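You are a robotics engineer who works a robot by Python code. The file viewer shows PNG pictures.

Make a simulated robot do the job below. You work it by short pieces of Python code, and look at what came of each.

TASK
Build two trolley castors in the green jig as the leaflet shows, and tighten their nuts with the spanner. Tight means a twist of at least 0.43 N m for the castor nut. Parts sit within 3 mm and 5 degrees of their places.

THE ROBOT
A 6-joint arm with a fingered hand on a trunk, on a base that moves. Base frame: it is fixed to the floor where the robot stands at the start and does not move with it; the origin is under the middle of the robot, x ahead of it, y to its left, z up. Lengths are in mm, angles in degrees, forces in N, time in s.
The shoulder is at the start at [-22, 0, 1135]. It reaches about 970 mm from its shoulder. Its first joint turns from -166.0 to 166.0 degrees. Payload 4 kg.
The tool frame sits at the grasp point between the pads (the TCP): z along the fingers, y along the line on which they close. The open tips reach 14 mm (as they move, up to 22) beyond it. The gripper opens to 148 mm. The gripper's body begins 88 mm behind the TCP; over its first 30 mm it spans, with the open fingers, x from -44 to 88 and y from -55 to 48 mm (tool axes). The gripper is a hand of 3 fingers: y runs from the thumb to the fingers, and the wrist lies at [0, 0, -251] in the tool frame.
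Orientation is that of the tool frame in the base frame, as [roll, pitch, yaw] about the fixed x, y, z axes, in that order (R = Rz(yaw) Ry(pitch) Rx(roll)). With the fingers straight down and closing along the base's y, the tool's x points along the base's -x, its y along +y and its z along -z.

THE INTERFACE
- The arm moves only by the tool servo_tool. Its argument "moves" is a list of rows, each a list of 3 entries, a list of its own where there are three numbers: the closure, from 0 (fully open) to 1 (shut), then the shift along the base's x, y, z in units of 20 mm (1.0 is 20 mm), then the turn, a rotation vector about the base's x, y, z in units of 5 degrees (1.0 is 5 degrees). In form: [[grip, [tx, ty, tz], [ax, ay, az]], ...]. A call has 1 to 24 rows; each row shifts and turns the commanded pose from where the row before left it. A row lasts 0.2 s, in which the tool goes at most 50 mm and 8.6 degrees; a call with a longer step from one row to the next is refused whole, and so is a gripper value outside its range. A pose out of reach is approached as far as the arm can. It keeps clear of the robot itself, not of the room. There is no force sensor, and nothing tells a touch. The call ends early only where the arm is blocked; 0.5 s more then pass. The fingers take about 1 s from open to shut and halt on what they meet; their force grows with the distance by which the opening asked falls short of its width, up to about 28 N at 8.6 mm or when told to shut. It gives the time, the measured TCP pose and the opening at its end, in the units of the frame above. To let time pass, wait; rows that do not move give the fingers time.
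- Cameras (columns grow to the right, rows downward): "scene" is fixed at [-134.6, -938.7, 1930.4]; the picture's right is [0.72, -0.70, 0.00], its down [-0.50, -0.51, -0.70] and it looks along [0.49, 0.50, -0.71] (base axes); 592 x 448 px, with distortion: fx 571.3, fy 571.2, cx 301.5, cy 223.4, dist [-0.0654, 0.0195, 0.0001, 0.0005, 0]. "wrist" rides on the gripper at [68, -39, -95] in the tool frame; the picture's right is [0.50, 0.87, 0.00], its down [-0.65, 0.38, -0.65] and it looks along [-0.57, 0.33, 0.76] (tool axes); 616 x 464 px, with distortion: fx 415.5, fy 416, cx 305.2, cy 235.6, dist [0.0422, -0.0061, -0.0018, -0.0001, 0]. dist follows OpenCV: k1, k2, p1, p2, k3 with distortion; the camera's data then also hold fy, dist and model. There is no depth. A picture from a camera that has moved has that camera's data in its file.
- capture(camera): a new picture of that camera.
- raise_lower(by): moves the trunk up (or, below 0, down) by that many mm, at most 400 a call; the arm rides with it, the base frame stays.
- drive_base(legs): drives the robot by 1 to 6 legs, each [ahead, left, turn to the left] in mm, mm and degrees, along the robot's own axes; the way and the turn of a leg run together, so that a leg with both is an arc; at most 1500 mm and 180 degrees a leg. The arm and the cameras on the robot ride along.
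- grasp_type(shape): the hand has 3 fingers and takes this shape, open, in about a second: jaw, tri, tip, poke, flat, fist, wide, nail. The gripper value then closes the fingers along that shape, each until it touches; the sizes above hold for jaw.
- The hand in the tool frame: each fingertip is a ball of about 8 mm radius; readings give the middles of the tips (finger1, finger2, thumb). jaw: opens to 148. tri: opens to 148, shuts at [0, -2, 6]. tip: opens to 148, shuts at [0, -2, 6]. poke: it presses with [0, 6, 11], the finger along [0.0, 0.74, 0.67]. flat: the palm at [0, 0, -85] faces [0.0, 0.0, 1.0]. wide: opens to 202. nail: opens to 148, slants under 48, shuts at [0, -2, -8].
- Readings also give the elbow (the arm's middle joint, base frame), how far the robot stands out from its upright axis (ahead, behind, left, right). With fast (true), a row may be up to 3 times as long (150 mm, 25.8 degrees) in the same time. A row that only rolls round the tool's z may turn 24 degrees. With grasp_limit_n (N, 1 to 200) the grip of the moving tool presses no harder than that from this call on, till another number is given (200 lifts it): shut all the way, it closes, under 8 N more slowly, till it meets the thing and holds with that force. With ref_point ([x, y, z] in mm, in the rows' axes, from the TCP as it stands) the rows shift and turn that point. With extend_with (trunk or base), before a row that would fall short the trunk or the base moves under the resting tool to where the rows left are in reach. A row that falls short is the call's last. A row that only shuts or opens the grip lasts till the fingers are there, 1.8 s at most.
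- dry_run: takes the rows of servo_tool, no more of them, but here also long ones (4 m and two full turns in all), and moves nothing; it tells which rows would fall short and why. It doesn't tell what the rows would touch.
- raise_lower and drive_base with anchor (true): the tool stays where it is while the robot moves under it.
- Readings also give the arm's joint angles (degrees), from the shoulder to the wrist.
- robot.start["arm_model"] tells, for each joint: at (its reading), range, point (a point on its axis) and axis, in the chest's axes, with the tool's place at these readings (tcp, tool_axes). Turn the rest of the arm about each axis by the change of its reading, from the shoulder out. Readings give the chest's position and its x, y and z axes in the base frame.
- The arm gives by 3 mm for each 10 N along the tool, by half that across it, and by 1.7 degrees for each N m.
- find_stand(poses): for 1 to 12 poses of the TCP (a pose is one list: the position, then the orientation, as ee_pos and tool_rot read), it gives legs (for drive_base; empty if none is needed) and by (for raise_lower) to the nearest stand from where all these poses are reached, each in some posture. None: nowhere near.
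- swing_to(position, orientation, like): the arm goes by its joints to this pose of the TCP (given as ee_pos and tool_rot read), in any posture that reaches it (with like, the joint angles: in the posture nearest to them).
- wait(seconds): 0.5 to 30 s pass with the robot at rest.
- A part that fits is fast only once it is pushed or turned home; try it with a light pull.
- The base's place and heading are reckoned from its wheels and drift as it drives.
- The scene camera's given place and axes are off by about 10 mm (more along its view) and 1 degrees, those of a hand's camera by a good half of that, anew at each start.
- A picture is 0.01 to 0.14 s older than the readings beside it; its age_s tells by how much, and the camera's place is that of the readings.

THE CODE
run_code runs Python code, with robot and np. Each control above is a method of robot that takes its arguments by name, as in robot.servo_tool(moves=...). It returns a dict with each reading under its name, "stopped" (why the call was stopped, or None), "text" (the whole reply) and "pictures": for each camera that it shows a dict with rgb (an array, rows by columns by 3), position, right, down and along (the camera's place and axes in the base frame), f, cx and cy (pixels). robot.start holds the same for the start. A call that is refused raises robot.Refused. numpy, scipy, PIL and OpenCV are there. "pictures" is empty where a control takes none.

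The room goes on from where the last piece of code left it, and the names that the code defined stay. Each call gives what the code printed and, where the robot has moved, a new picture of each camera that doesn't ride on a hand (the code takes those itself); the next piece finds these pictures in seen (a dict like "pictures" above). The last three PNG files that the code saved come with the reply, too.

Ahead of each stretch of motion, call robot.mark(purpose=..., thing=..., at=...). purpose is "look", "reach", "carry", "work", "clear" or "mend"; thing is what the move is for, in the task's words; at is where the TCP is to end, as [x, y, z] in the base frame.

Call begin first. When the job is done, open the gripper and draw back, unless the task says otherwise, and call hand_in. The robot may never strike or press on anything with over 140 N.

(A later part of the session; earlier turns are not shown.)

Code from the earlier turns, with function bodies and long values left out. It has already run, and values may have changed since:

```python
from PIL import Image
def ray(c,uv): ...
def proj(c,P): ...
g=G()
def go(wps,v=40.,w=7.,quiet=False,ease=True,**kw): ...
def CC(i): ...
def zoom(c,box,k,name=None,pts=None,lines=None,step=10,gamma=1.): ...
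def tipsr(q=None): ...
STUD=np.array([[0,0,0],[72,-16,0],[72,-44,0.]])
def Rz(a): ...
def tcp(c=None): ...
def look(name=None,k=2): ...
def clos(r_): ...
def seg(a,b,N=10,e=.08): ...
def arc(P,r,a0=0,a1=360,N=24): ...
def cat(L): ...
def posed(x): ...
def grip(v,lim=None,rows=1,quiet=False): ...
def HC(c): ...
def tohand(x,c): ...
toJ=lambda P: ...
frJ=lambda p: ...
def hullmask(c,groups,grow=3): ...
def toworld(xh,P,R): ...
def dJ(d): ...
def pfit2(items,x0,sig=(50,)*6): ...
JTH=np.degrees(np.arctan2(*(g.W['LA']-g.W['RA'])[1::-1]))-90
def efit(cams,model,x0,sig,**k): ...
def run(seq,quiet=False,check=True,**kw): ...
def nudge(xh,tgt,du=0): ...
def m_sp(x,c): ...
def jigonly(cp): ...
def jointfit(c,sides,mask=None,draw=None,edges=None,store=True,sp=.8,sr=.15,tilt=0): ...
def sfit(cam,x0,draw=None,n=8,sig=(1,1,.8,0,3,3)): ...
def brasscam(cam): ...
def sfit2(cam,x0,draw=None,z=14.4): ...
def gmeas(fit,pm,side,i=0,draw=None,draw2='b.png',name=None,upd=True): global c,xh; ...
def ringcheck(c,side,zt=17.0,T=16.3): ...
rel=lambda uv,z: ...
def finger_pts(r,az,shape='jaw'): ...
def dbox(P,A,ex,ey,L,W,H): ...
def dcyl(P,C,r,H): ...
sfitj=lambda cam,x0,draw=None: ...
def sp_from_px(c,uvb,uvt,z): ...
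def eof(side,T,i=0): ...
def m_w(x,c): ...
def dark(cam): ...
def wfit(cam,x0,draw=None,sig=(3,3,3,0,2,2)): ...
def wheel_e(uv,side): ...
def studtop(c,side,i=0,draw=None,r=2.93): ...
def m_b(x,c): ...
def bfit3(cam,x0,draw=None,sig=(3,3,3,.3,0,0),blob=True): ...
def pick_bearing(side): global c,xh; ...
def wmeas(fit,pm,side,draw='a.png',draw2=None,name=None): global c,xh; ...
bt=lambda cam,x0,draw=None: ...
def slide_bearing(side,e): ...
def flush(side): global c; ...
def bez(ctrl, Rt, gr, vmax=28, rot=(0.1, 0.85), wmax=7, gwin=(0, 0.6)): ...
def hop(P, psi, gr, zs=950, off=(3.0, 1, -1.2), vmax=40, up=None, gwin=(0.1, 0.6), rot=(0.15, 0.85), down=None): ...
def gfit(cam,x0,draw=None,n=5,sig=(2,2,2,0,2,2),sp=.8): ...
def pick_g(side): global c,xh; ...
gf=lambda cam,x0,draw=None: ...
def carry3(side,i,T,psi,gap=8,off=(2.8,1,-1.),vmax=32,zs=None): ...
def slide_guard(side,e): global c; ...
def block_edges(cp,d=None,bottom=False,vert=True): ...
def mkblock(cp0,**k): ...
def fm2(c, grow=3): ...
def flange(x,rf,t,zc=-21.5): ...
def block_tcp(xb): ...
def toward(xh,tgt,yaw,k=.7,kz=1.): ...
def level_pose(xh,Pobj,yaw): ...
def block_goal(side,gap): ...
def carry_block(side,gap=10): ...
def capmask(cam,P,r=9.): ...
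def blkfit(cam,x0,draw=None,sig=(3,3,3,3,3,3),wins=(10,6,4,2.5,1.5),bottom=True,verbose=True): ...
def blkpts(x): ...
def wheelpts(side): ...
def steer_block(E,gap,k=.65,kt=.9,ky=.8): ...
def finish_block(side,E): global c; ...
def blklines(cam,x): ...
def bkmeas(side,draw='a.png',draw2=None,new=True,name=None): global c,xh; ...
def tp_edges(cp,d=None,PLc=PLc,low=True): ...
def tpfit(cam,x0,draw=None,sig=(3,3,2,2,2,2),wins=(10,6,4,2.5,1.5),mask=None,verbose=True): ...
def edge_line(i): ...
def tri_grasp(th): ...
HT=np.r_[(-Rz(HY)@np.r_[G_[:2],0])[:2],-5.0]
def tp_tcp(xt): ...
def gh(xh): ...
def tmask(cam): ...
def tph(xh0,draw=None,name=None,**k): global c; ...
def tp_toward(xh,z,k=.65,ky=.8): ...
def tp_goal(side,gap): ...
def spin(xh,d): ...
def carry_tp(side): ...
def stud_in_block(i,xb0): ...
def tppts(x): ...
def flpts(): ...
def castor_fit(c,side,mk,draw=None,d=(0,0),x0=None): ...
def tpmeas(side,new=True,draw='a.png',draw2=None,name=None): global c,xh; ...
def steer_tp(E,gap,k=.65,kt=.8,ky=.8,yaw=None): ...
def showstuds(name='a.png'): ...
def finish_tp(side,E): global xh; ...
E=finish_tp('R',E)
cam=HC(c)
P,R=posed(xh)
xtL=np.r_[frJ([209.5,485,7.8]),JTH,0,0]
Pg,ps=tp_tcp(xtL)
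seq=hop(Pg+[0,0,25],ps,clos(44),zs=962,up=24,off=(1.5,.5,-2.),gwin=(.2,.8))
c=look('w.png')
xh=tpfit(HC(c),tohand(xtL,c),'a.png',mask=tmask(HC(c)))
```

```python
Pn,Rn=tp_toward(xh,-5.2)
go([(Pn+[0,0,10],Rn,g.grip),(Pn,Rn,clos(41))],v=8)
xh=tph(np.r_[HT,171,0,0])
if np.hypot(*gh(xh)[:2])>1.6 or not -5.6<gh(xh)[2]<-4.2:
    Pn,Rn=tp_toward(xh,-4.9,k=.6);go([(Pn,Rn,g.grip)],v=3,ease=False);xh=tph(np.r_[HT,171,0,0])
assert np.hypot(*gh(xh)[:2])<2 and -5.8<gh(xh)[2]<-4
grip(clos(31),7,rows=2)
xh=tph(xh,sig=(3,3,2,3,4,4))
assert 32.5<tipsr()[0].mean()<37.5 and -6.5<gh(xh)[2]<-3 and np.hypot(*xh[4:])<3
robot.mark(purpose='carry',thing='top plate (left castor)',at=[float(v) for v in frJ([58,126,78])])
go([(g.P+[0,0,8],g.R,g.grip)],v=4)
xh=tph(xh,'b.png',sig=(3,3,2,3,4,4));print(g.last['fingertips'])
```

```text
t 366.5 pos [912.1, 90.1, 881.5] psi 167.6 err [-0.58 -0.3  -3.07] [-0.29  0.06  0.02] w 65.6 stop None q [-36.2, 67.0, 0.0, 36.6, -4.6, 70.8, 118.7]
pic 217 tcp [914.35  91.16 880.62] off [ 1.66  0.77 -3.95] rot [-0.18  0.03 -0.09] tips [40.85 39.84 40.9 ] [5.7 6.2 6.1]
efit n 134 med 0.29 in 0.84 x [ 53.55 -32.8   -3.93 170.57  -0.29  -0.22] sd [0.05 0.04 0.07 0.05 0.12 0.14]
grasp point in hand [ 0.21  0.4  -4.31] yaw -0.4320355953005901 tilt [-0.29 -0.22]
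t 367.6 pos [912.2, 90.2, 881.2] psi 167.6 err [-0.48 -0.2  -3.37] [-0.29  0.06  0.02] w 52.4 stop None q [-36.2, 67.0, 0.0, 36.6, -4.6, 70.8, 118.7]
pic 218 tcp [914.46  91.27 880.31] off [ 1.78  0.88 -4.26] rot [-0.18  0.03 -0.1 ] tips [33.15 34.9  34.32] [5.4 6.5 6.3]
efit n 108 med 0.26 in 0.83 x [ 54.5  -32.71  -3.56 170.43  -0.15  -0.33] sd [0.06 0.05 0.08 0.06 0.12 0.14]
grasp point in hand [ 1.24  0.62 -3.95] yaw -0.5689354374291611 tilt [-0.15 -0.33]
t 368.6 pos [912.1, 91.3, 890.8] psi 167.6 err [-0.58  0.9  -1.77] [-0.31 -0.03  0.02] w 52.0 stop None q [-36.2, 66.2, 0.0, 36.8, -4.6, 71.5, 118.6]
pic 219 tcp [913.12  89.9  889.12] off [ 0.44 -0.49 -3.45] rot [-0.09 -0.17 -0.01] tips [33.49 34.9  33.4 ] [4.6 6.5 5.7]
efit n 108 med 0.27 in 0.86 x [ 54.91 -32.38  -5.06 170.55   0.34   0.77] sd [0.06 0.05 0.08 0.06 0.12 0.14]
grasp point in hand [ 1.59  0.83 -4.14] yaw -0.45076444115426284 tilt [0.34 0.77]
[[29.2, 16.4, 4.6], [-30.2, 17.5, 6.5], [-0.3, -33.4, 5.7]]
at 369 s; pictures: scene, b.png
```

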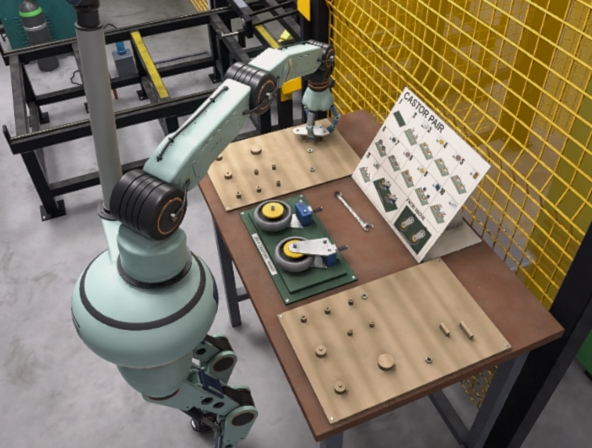

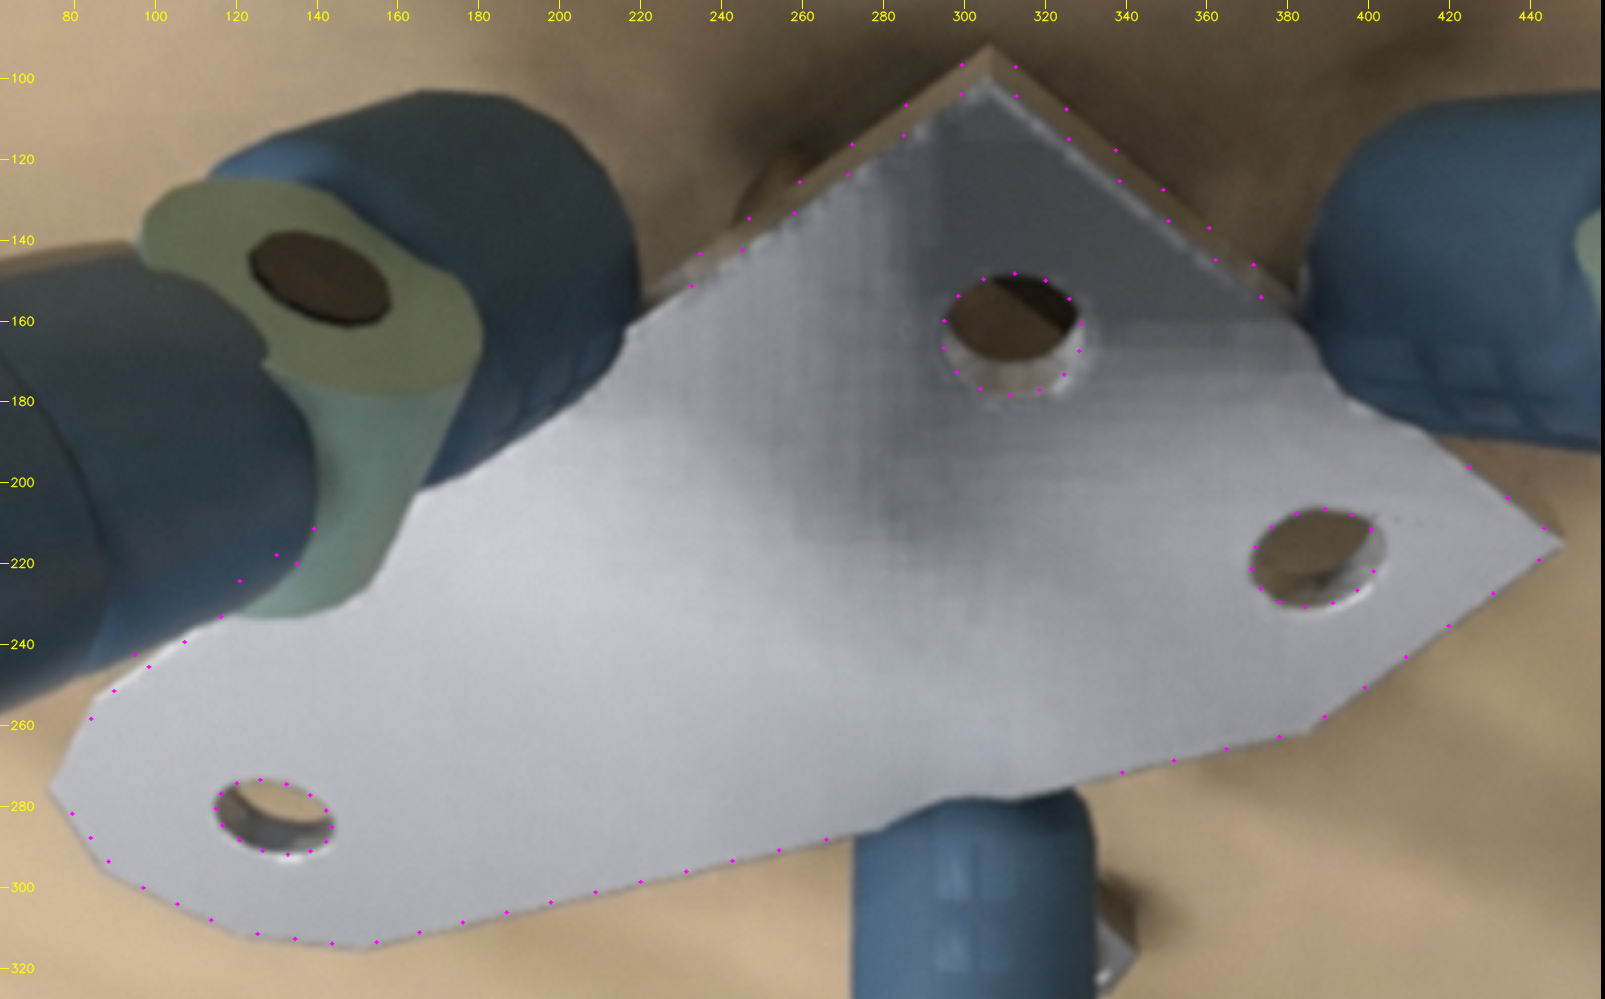

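```python
def carry_tp(side):
    Pt,Rt=level_pose(spin(xh,-.4),*tp_goal(side,8.5));seq=hop(Pt,Rt,g.grip,zs=Pt[2]+9,off=(2.,1.2,-1.3),vmax=32,up=18,down=8);run(seq)
carry_tp('L');assert tipsr()[0].mean()>31.5
E=tpmeas('L',draw2='b.png')
```

```text
t 372.7 pos [595.4, -144.6, 946.1] psi 168.6 err [-0.14  0.14 -2.24] [-0.23  0.07 -0.29] w 52.0 stop None q [-12.7, 13.2, 0.0, 128.8, -2.5, 32.0, 94.8]
pic 220 tcp [ 597.71 -145.04  945.79] off [ 2.17 -0.31 -2.54] rot [-0.14 -0.04 -0.27] tips [32.64 34.9  33.4 ] [4.6 6.5 5.7]
efit n 107 med 0.20 in 0.81 x [ 54.61 -33.41  -5.38 169.64   0.81   1.3 ] sd [0.05 0.05 0.07 0.05 0.1  0.11]
grasp point in hand [ 1.83  0.64 -3.7 ] yaw -1.355184598589119 tilt [0.81 1.3 ]
efit n 54 med 0.20 in 0.87 x [ 550.9  -101.76  872.4   -20.77   -0.22   -0.33] sd [0.15 0.11 0.24 0.08 0.11 0.11]
castor [  0.85 149.     3.73] 0.6409026515428025 holes - studs A [0.17 0.07 6.31] L [-0.1  -1.13  6.81] R [-0.64 -1.12 17.1 ] yaw -0.9577801198470617 tilt [-0.49 -0.14]
at 373 s; pictures: scene, b.png, a.png
```

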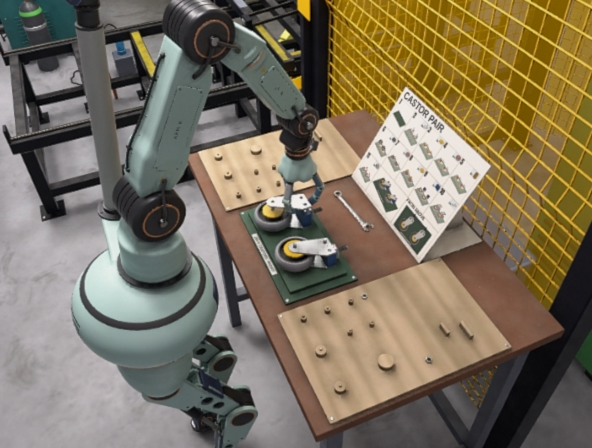

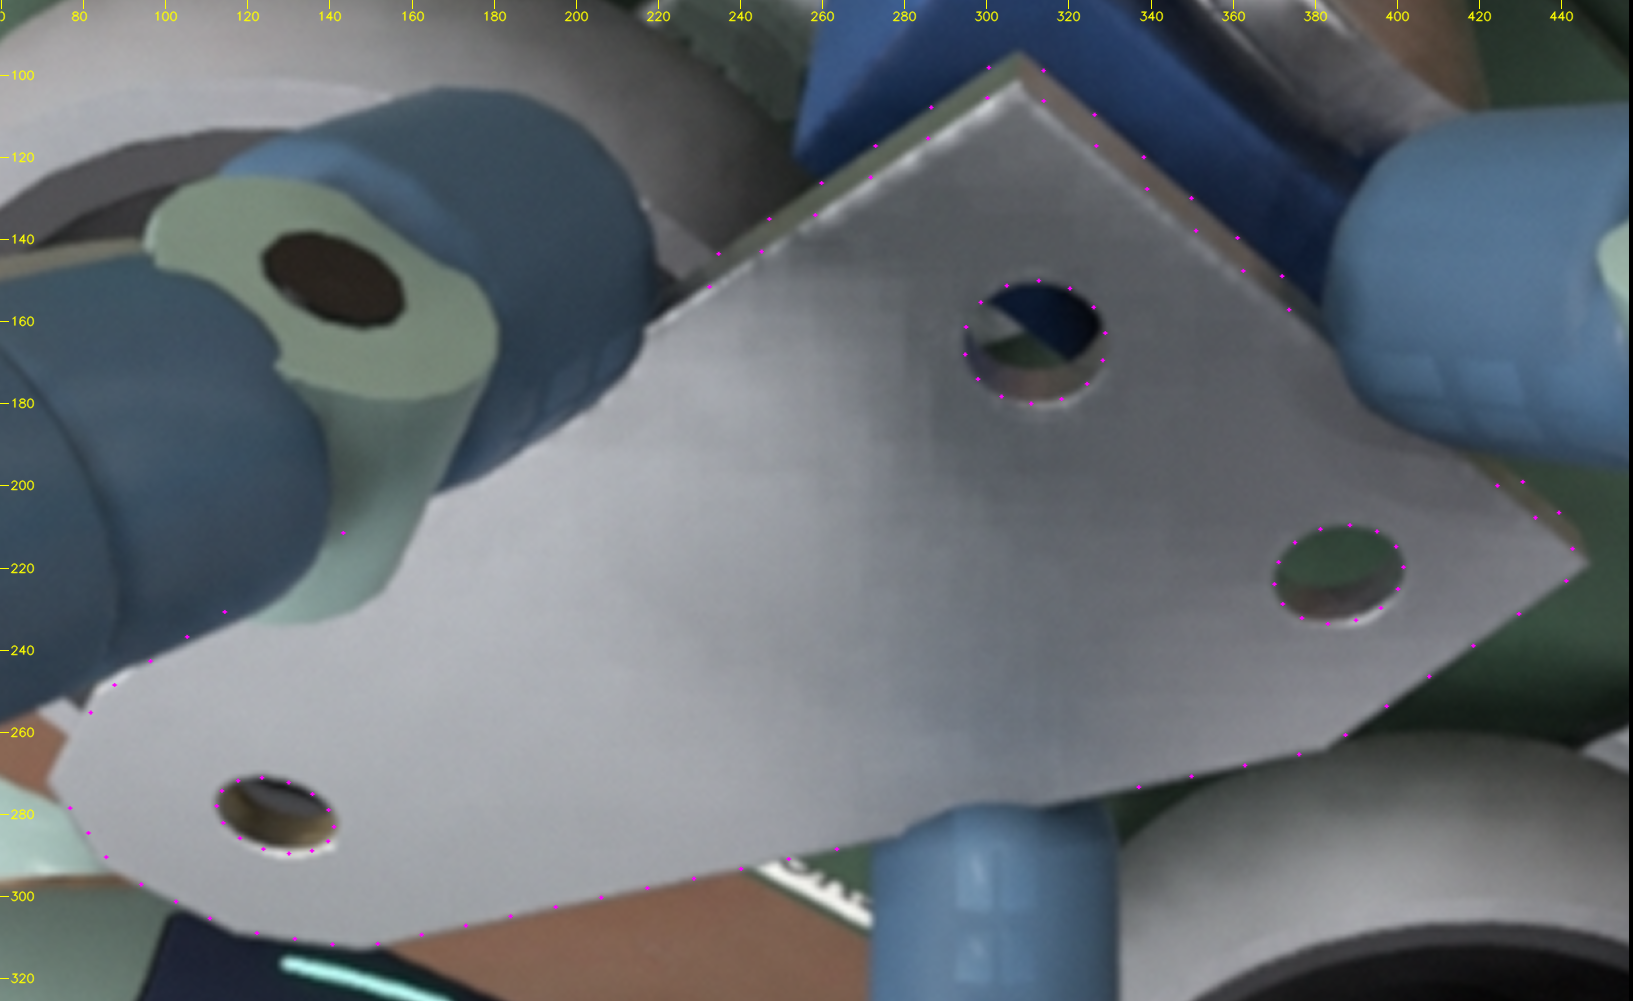

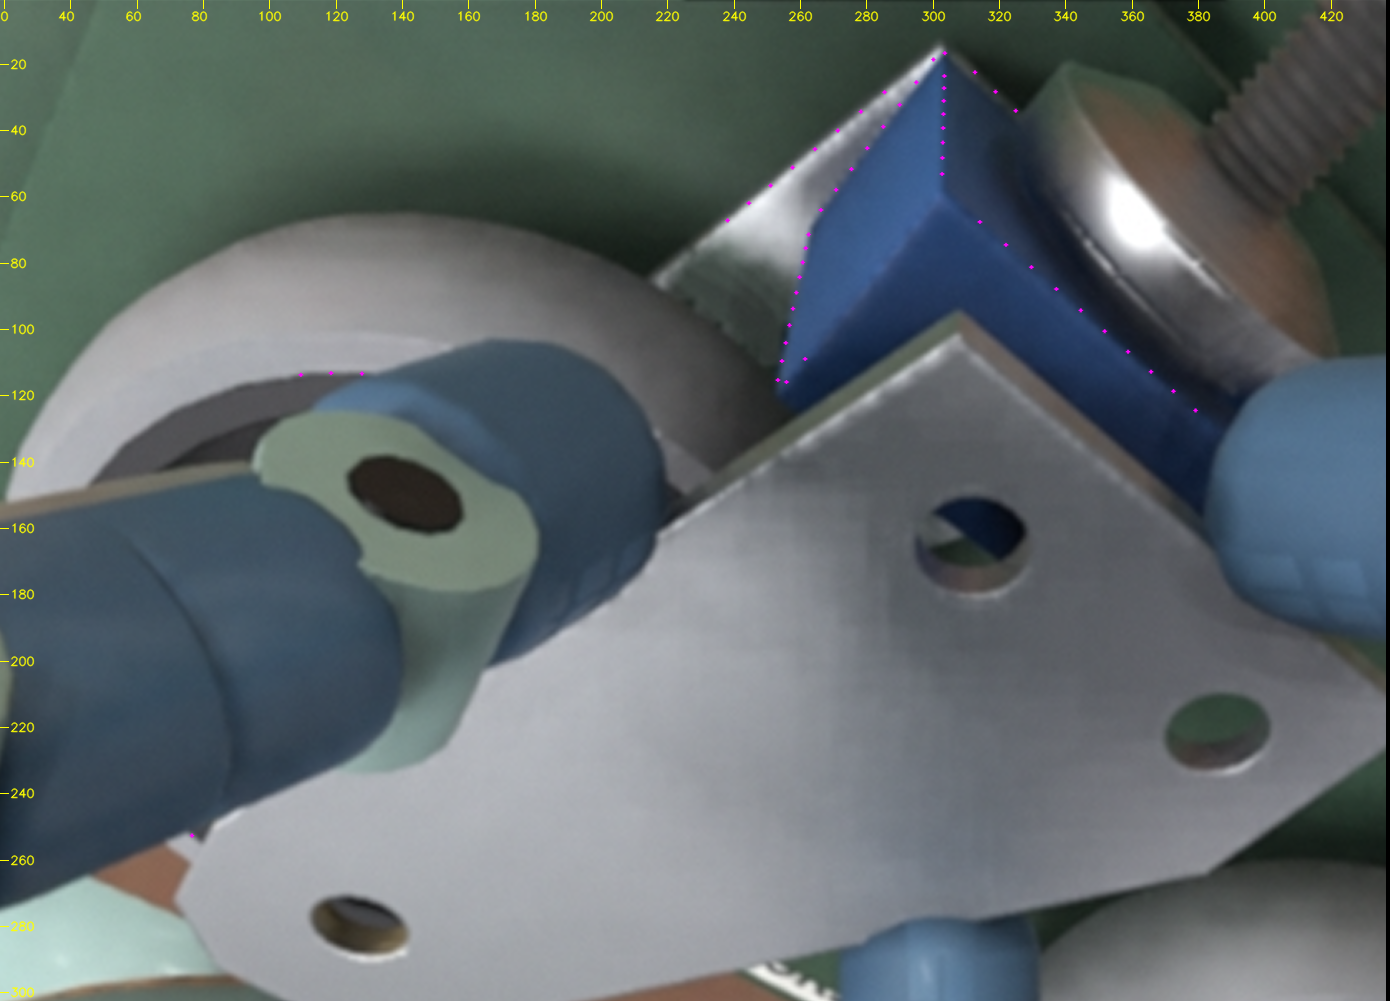

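```python
go([steer_tp(E,1.8,k=.6,ky=.85,kt=.6)],v=2.5,ease=False);E=tpmeas('L',draw=None);showstuds()
```

```text
t 373.4 pos [595.1, -143.6, 940.2] psi 169.5 err [-0.88  0.64 -3.18] [-0.18  0.42 -0.21] w 52.4 stop None q [-12.7, 14.1, 0.0, 128.6, -2.1, 31.7, 93.7]
pic 221 tcp [ 597.09 -143.39  941.42] off [ 1.11  0.85 -1.96] rot [-0.27  0.18 -0.3 ] tips [32.64 34.9  33.4 ] [4.6 6.5 5.7]
efit n 109 med 0.18 in 0.82 x [ 54.52 -33.62  -5.08 169.56   0.93   1.19] sd [0.05 0.04 0.07 0.05 0.09 0.11]
grasp point in hand [ 1.79  0.5  -3.42] yaw -1.4412217208474658 tilt [0.93 1.19]
efit n 56 med 0.20 in 0.75 x [ 551.56 -100.3   876.18  -20.9     0.14   -0.29] sd [0.13 0.17 0.21 0.17 0.09 0.09]
castor [  0.93 150.61   7.51] 0.5146096284611339 holes - studs A [-1.6  -0.49 -1.04] L [-1.63 -0.66 -0.9 ] R [-1.74 -0.7   9.59] yaw -0.13434887230627268 tilt [-0.72  0.35]
at 373 s; pictures: scene, a.png
```

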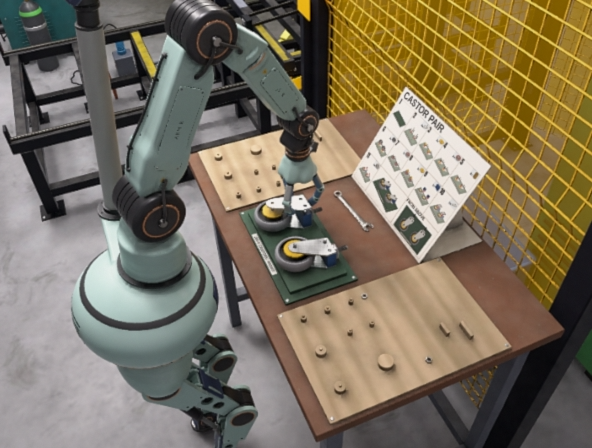

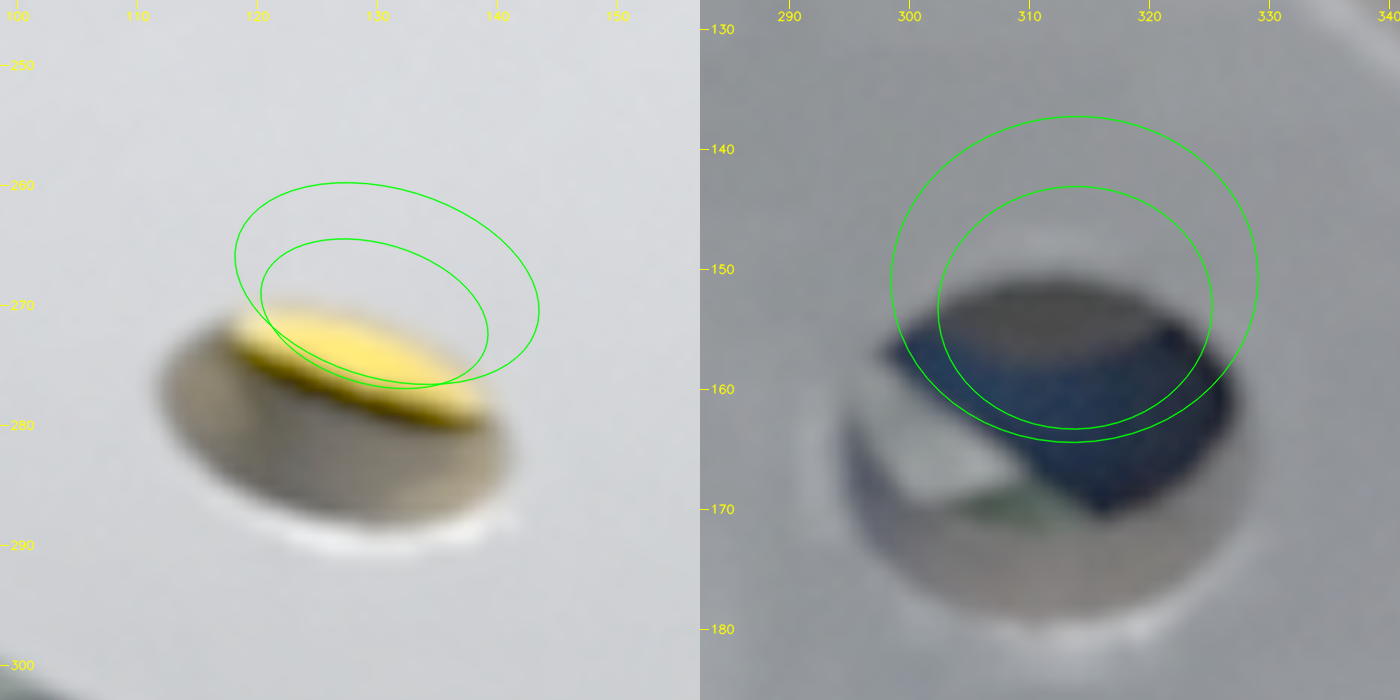

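```python
def castor_fit(c,side,mk,draw=None,d=(0,0),x0=None,sz=.6):
    xp=np.array(g.plates[side],float);x0=np.r_[frJ(xp[:3]+[.8,0,-.5]),xp[3]+JTH,-.15,-.2] if x0 is None else x0;P,R=posed(x0);cp=R.T@(c['position']-P)
    B=np.array([72-d[0],-30-d[1],43]);pb,Tb=block_edges(cp-B,bottom=True);keep=np.arange(len(pb))>=32;pb=pb[keep]+B;Tb=Tb[keep]
    mf=hullmask(c,[P+flpts()@R.T],1);uv=proj(c,P+pb@R.T).round().astype(int).clip(0,[615,463]);keep=~(mf[uv[:,1],uv[:,0]]&(pb[:,2]<42));pb,Tb=pb[keep],Tb[keep]
    p,T=cat([(pb,Tb),arc([0,0,35.4],41.6,N=90),seg([76,-2,0],[54,3.4,0],8,0)])
    def m(x,c_):
        P,R=posed(x);return c_,P+p@R.T,T@R.T
    best=None
    for du,dv in ((0,0),(1,1),(-1,-1),(1,-1),(-1,1)):
        x=efit([c],m,x0+[du,dv,0,0,0,0],(2,2,sz,.4,.2,.2),wins=(5,3,2,1.5),masks=[mk],verbose=False)
        if best is None or g.score>best[0]: best=(g.score,x)
    return efit([c],m,best[1],(2,2,sz,.4,.2,.2),wins=(2,1.5),masks=[mk],draw=draw)
E=tpmeas('L',new=False,draw='b.png');showstuds()
```

```text
efit n 51 med 0.20 in 0.90 x [ 550.61 -100.98  872.73  -20.45   -0.22   -0.49] sd [0.1  0.14 0.2  0.13 0.09 0.09]
castor [  0.3  149.63   4.06] 0.9628291015880954 holes - studs A [-0.64  0.22  2.41] L [-0.79 -0.51  2.08] R [-1.17 -0.51 12.43] yaw -0.5825683454332342 tilt [-0.35  0.55]
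at 373 s; pictures: b.png, a.png
```

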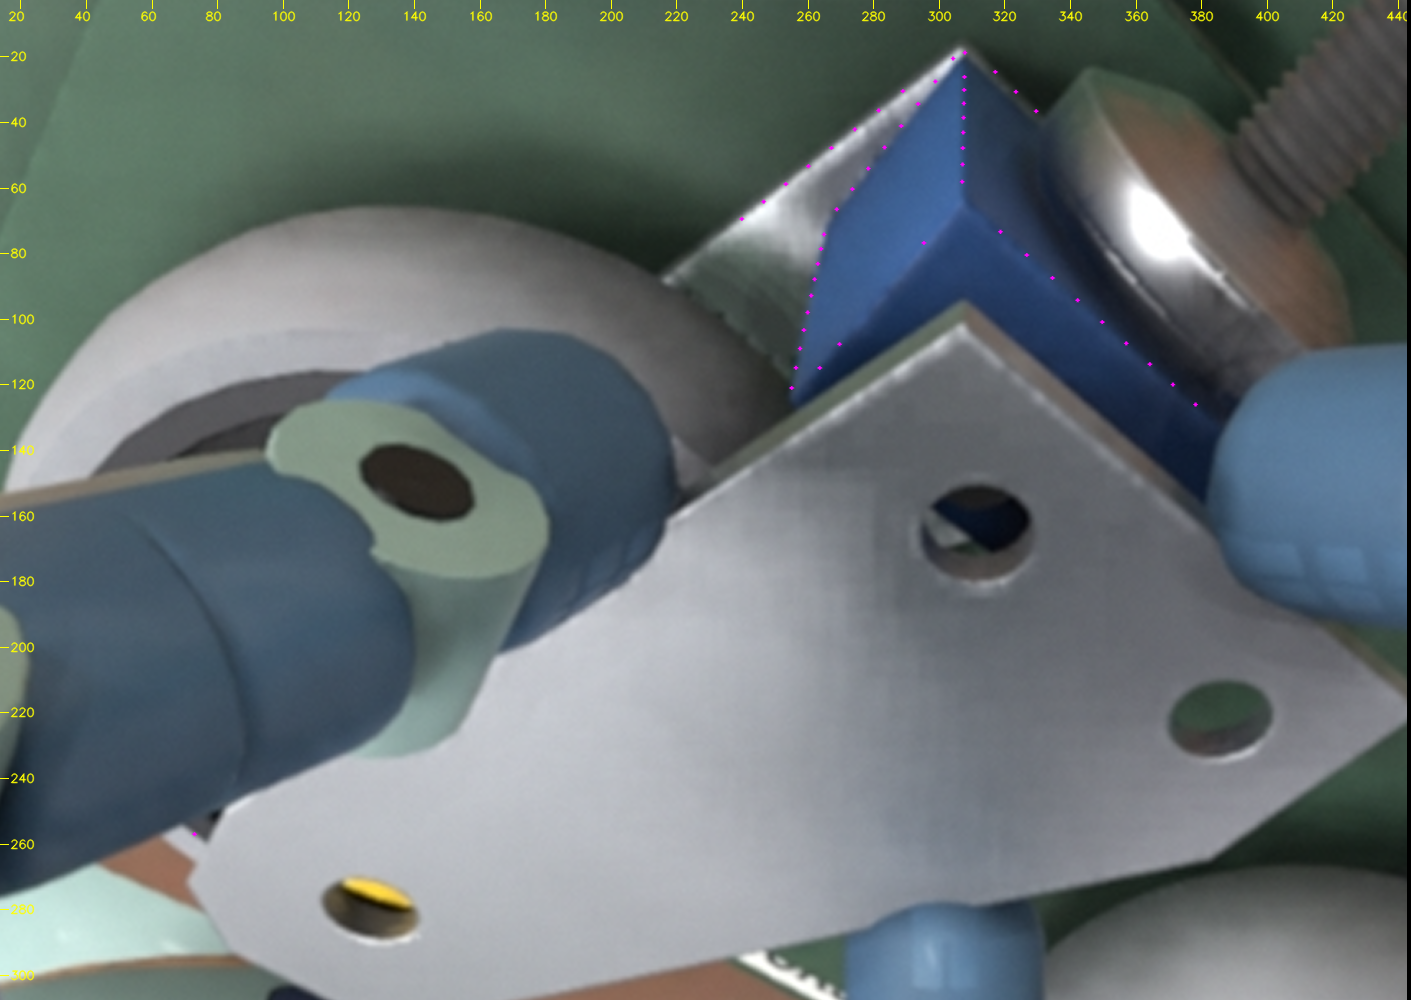

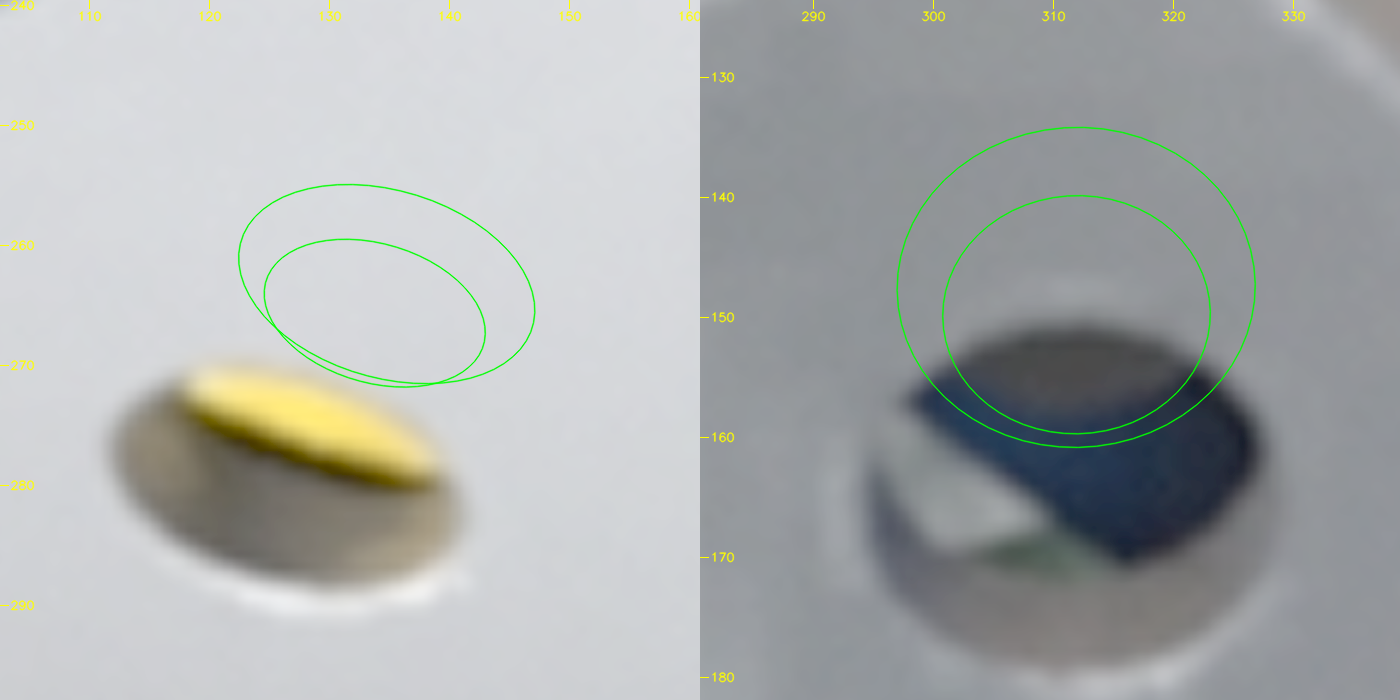

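```python
go([(g.P+dJ([.75,.35,-1.5]),Rz(.25)@g.R,g.grip)],v=3,ease=False);E=tpmeas('L',draw=None);showstuds()
```

```text
t 374.1 pos [596.8, -143.4, 940.9] psi 169.8 err [-0.01  0.79 -0.98] [ 0.04 -0.02 -0.16] w 52.4 stop None q [-12.5, 14.3, 0.0, 128.6, -1.7, 31.3, 92.8]
pic 222 tcp [ 597.92 -144.06  939.89] off [ 1.11  0.13 -1.99] rot [-0.03 -0.15 -0.12] tips [32.64 34.9  33.4 ] [4.6 6.5 5.7]
efit n 107 med 0.23 in 0.79 x [ 54.59 -33.53  -5.23 169.57   1.03   1.14] sd [0.05 0.05 0.08 0.05 0.1  0.11]
grasp point in hand [ 1.85  0.57 -3.56] yaw -1.4276864950988966 tilt [1.03 1.14]
efit n 48 med 0.21 in 0.83 x [ 550.03 -102.52  873.25  -20.58   -0.45   -0.4 ] sd [0.11 0.15 0.17 0.14 0.12 0.11]
castor [  0.32 147.97   4.58] 0.8318876431272422 holes - studs A [0.15 0.78 0.12] L [ 0.15  0.77 -0.1 ] R [ 0.06  0.82 10.01] yaw -0.005366092873167361 tilt [0.03 0.19]
at 374 s; pictures: scene, a.png
```

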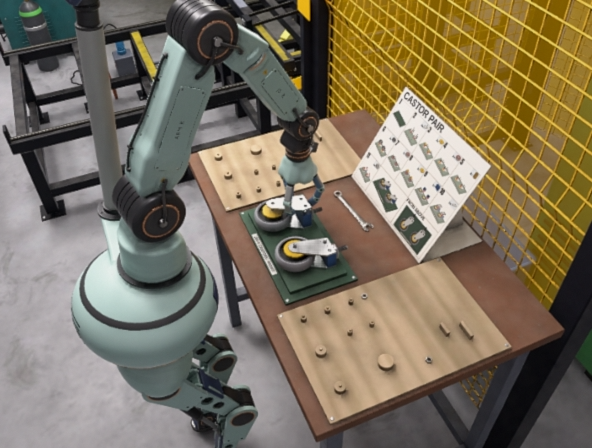

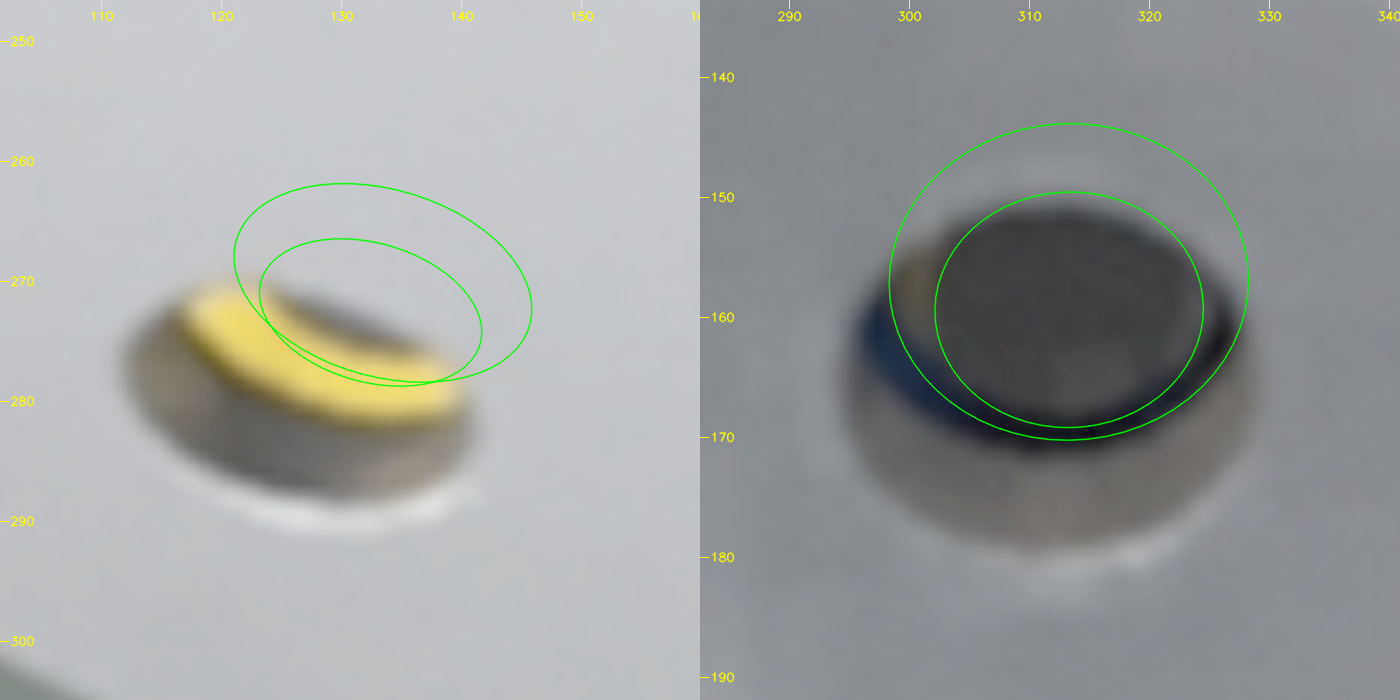

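```python
P1=g.P+dJ([0,-.2,0]);x1=xh.copy()
run([(P1+[0,0,-z],g.R,g.grip) for z in (.7,2,3.7,5.7)]);E=tpmeas('L',draw=None);showstuds()
assert E[:2,2].max()<-3.2 and np.hypot(*(xh[4:]-x1[4:]))<1.5 and abs(gh(xh)[2]-gh(x1)[2])<1
E[:,2]-=1.  # the plate sits 1.5 mm higher in this grip, so stop a little sooner
E=finish_tp('L',E)
```

```text
t 375.1 pos [597.0, -144.7, 935.7] psi 169.8 err [ 0.26 -0.32 -0.48] [ 0.04 -0.02 -0.16] w 52.4 stop None q [-12.5, 15.0, 0.0, 128.7, -1.7, 30.4, 92.8]
pic 223 tcp [ 597.63 -144.47  933.49] off [ 0.89 -0.09 -2.7 ] rot [ 0.02 -0.06 -0.2 ] tips [32.64 34.9  33.4 ] [4.6 6.5 5.7]
efit n 105 med 0.21 in 0.87 x [ 54.64 -33.5   -5.36 169.57   1.1    1.15] sd [0.05 0.05 0.06 0.05 0.1  0.11]
grasp point in hand [ 1.91  0.6  -3.65] yaw -1.4291928732561132 tilt [1.1  1.15]
efit n 61 med 0.38 in 0.80 x [ 550.75 -102.37  875.24  -20.06   -0.1    -0.1 ] sd [0.12 0.11 0.12 0.11 0.13 0.13]
castor [  0.93 148.38   6.57] 1.3539650076352565 holes - studs A [-1.02  0.17 -8.3 ] L [-1.18 -0.61 -8.04] R [-1.5  -0.61  2.21] yaw -0.6169978524931139 tilt [-0.34 -0.02]
t 375.8 pos [596.6, -143.7, 931.6] psi 169.8 err [-0.69  0.77 -1.75] [ 0.04 -0.02 -0.16] w 52.4 stop None q [-12.3, 15.5, 0.0, 128.9, -1.7, 29.8, 92.6]
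t 376.8 pos [595.8, -144.9, 932.6] psi 169.8 err [-1.49 -0.43 -0.75] [ 0.04 -0.02 -0.16] w 65.3 stop None q [-12.3, 15.4, 0.0, 128.9, -1.7, 29.9, 92.6]
pic 224 tcp [ 597.33 -146.11  931.8 ] off [ 0.04 -1.63 -1.56] rot [-0.02 -0.07 -0.23] tips [39.98 42.11 41.6 ] [5.  5.5 6.1]
efit n 87 med 0.37 in 0.66 x [ 52.1  -34.46  -8.52 169.93   8.82   1.25] sd [0.09 0.05 0.11 0.07 0.2  0.21]
grasp point in hand [-0.8  -1.16 -2.19] yaw -1.0689610157900233 tilt [8.82 1.25]
efit n 69 med 0.13 in 0.87 x [ 550.08 -102.8   872.99  -20.87   -0.33    0.08] sd [0.13 0.06 0.11 0.06 0.13 0.16]
castor [  0.47 147.74   4.32] 0.5400779695644147 holes - studs A [  2.06  -0.16 -10.93] L [ 2.17  1.05 -6.69] R [2.45 1.38 7.14] yaw 0.7182793257475986 tilt [-7.77  1.06]
at 377 s; pictures: scene, a.png, w.png, b.png
```

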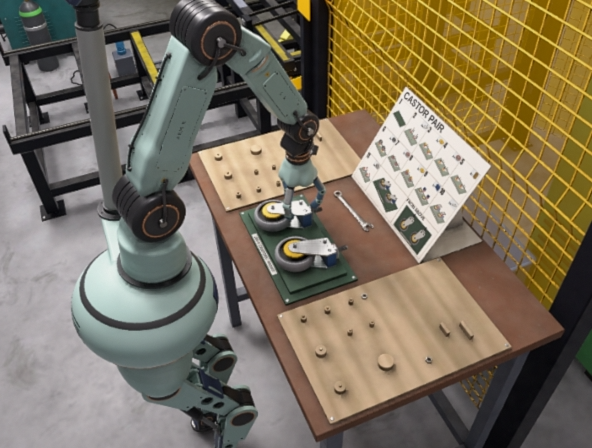

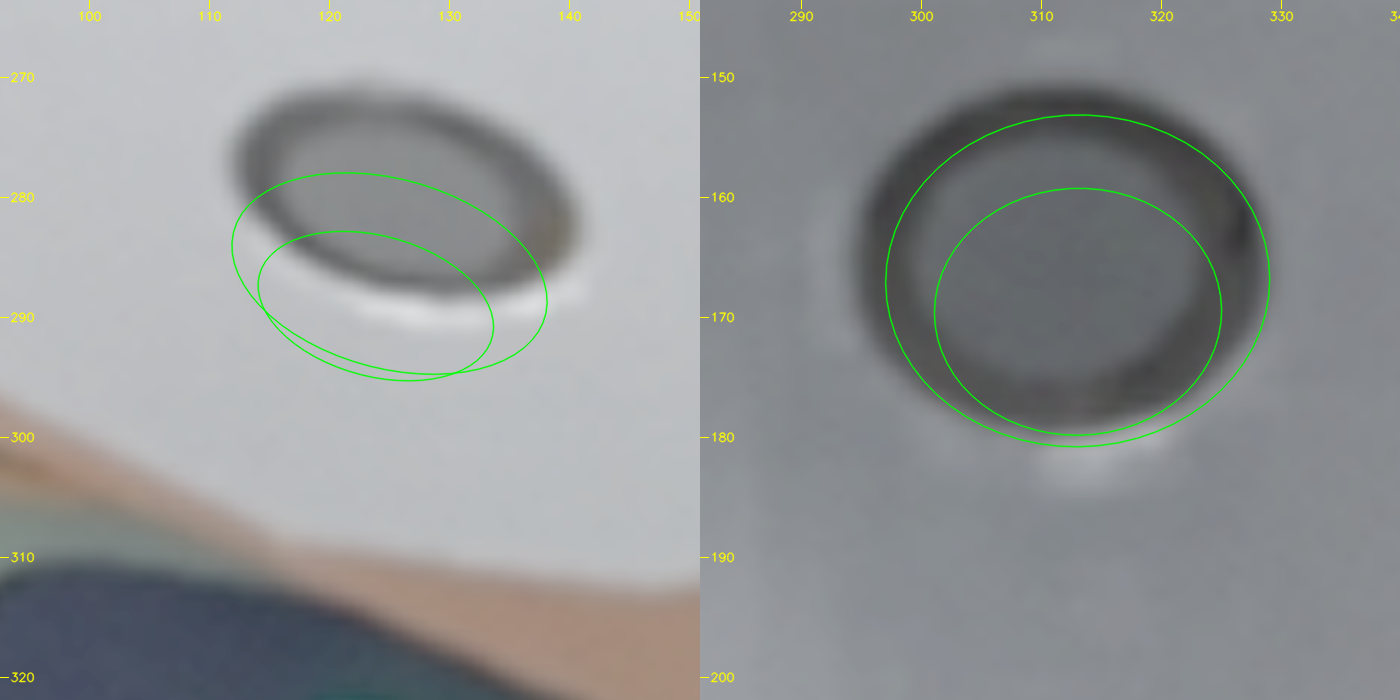

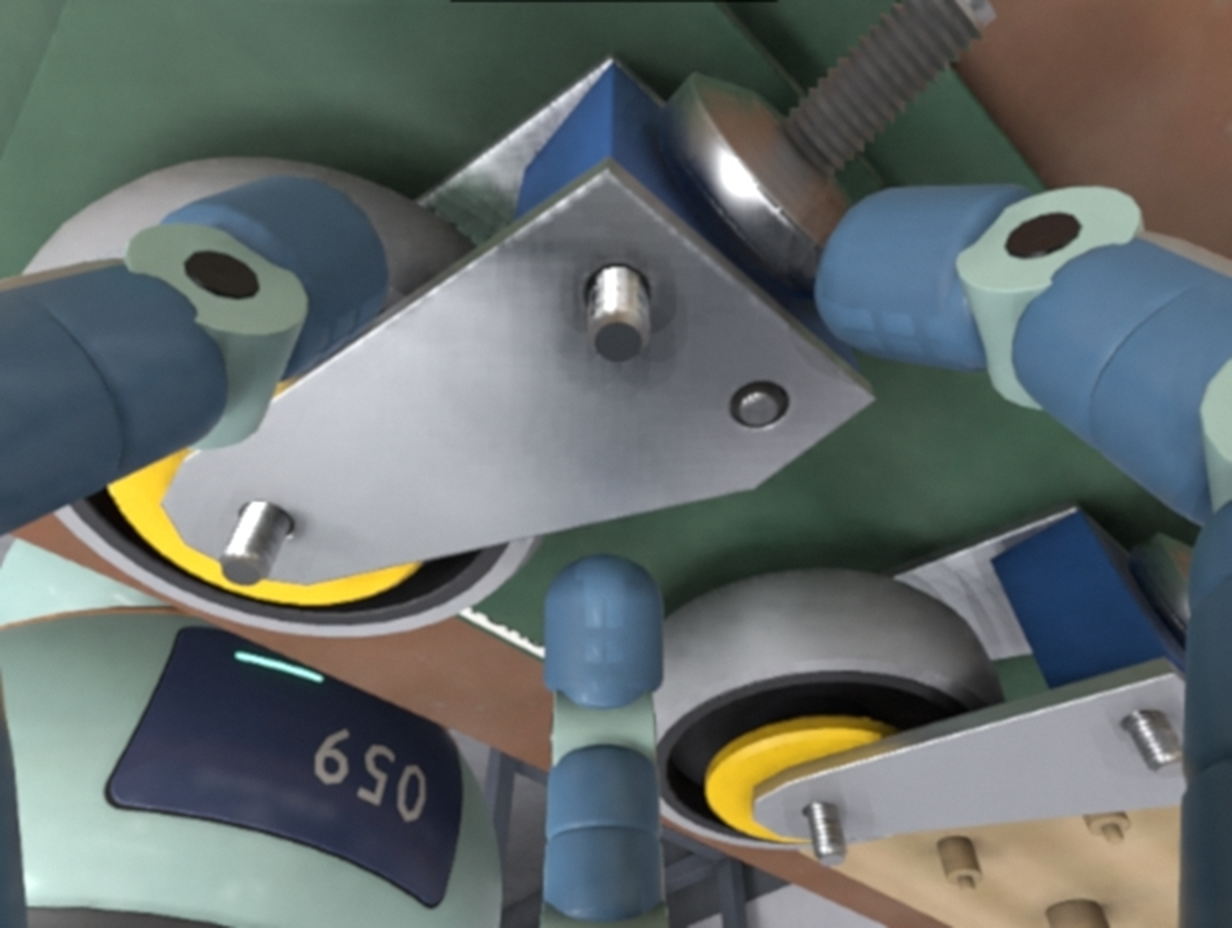

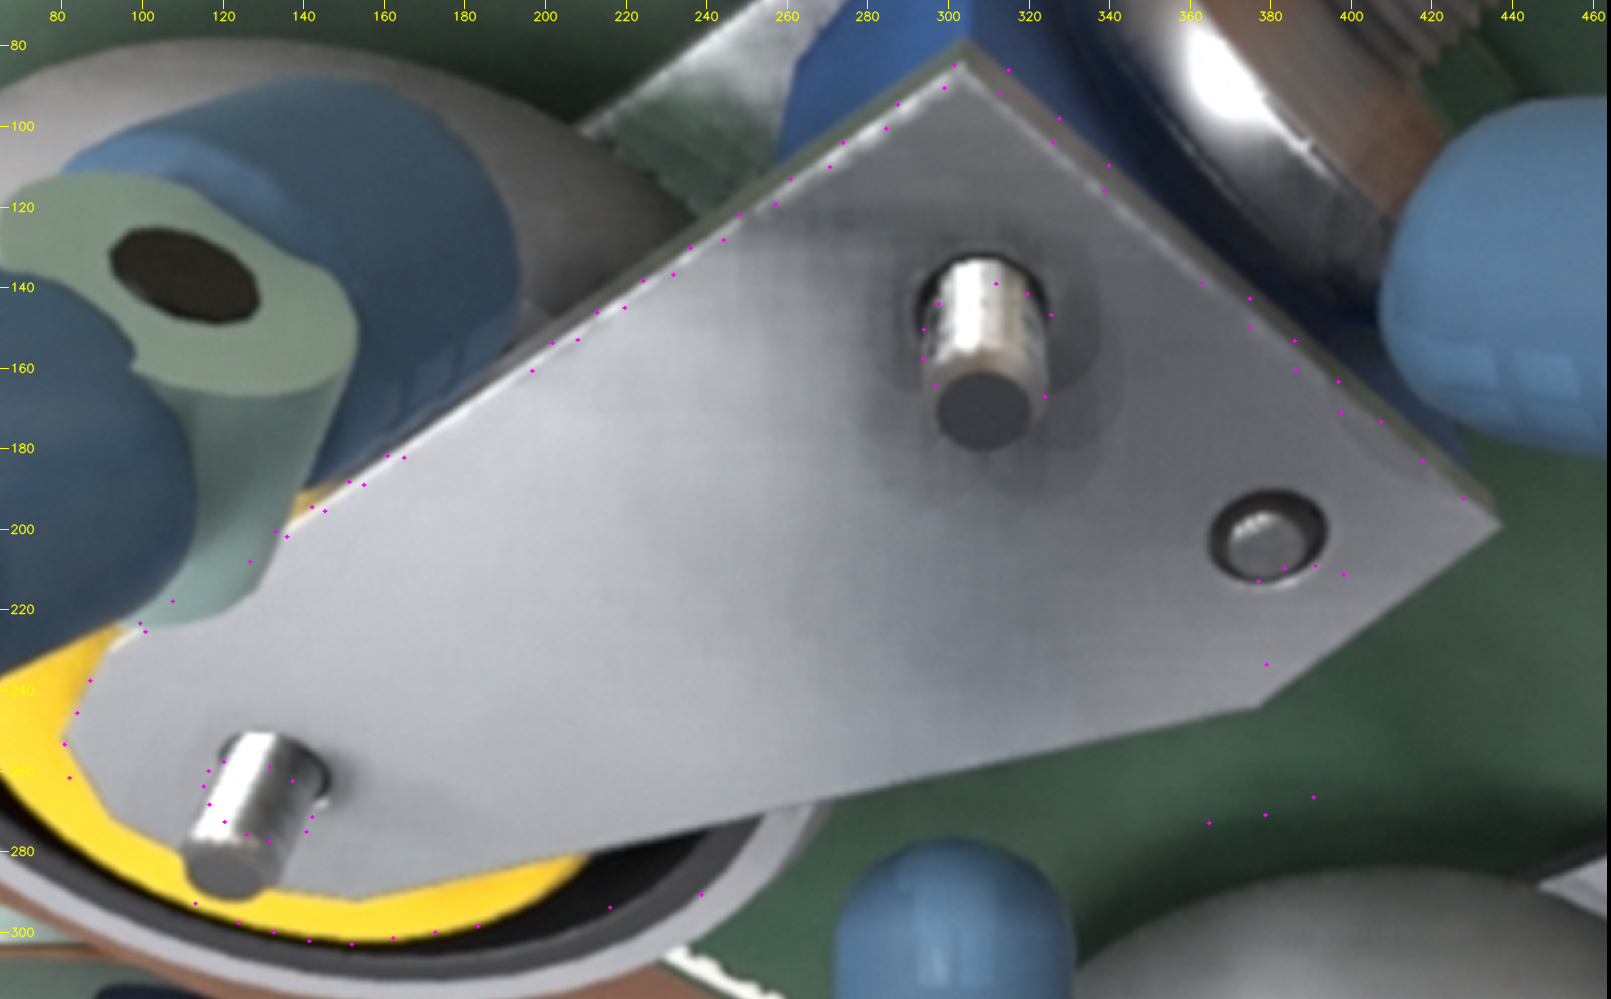

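```python
cam=HC(c);x0=pfit2([(cam,[84,-4,0],(303.5,85),1),(cam,[84,-56,0],(437,199),1),(cam,[60,-56,0],(377,244),1),(cam,STUD[2],(379.5,201.5),1),(cam,[-11,-12.5,0],(153,292),1)],[54,-33,-12,170,0,0],(20,20,20,10,.5,.5))
xh=tpfit(cam,x0,None,mask=tmask(cam),sig=(2,2,2,2,1,1),wins=(4,2.5,1.5));E=tpmeas('L',new=False,draw=None)
NUT=dict(Rn1=[536.3,-429.5,862.8],Rn2=[502.6,-641.1,862.8],Ln1=[784,-13.8,862.8],Ln2=[843.8,56.7,862.8])
ims=[]
for k,i in (('Ln1',216),('Ln2',216),('Ln2',195),('Rn1',194),('Rn2',206),('Rn2',145)):
    cc=CC(i);uv=proj(cc,np.array(NUT[k]))[0];ims.append(zoom(cc,(uv[0]-26,uv[1]-26,uv[0]+26,uv[1]+26),10,pts=[uv])[:500,:500])
Image.fromarray(np.vstack([np.hstack(ims[:3]),np.hstack(ims[3:])])).save('a.png')
```

```text
pfit [ 55.13 -33.51 -14.59 169.79   0.63   0.92] res [ 1.1 -0.2 -0.5 -0.5 -0.3 -0.6 -0.5  0.2 -0.1  1.3]
efit n 123 med 0.30 in 0.73 x [ 54.65 -33.6  -14.11 169.27  -0.5    1.43] sd [0.06 0.05 0.11 0.07 0.13 0.15]
efit n 71 med 0.13 in 0.93 x [ 550.18 -102.8   873.09  -20.87   -0.33   -0.09] sd [0.13 0.05 0.11 0.05 0.12 0.15]
castor [  0.56 147.77   4.42] 0.5423839643429993 holes - studs A [ -0.43  -0.78 -16.62] L [ -0.47  -0.97 -16.96] R [-0.58 -0.92 -7.58] yaw -0.14884035669153306 tilt [ 1.36 -0.59]
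at 377 s; pictures: a.png
```

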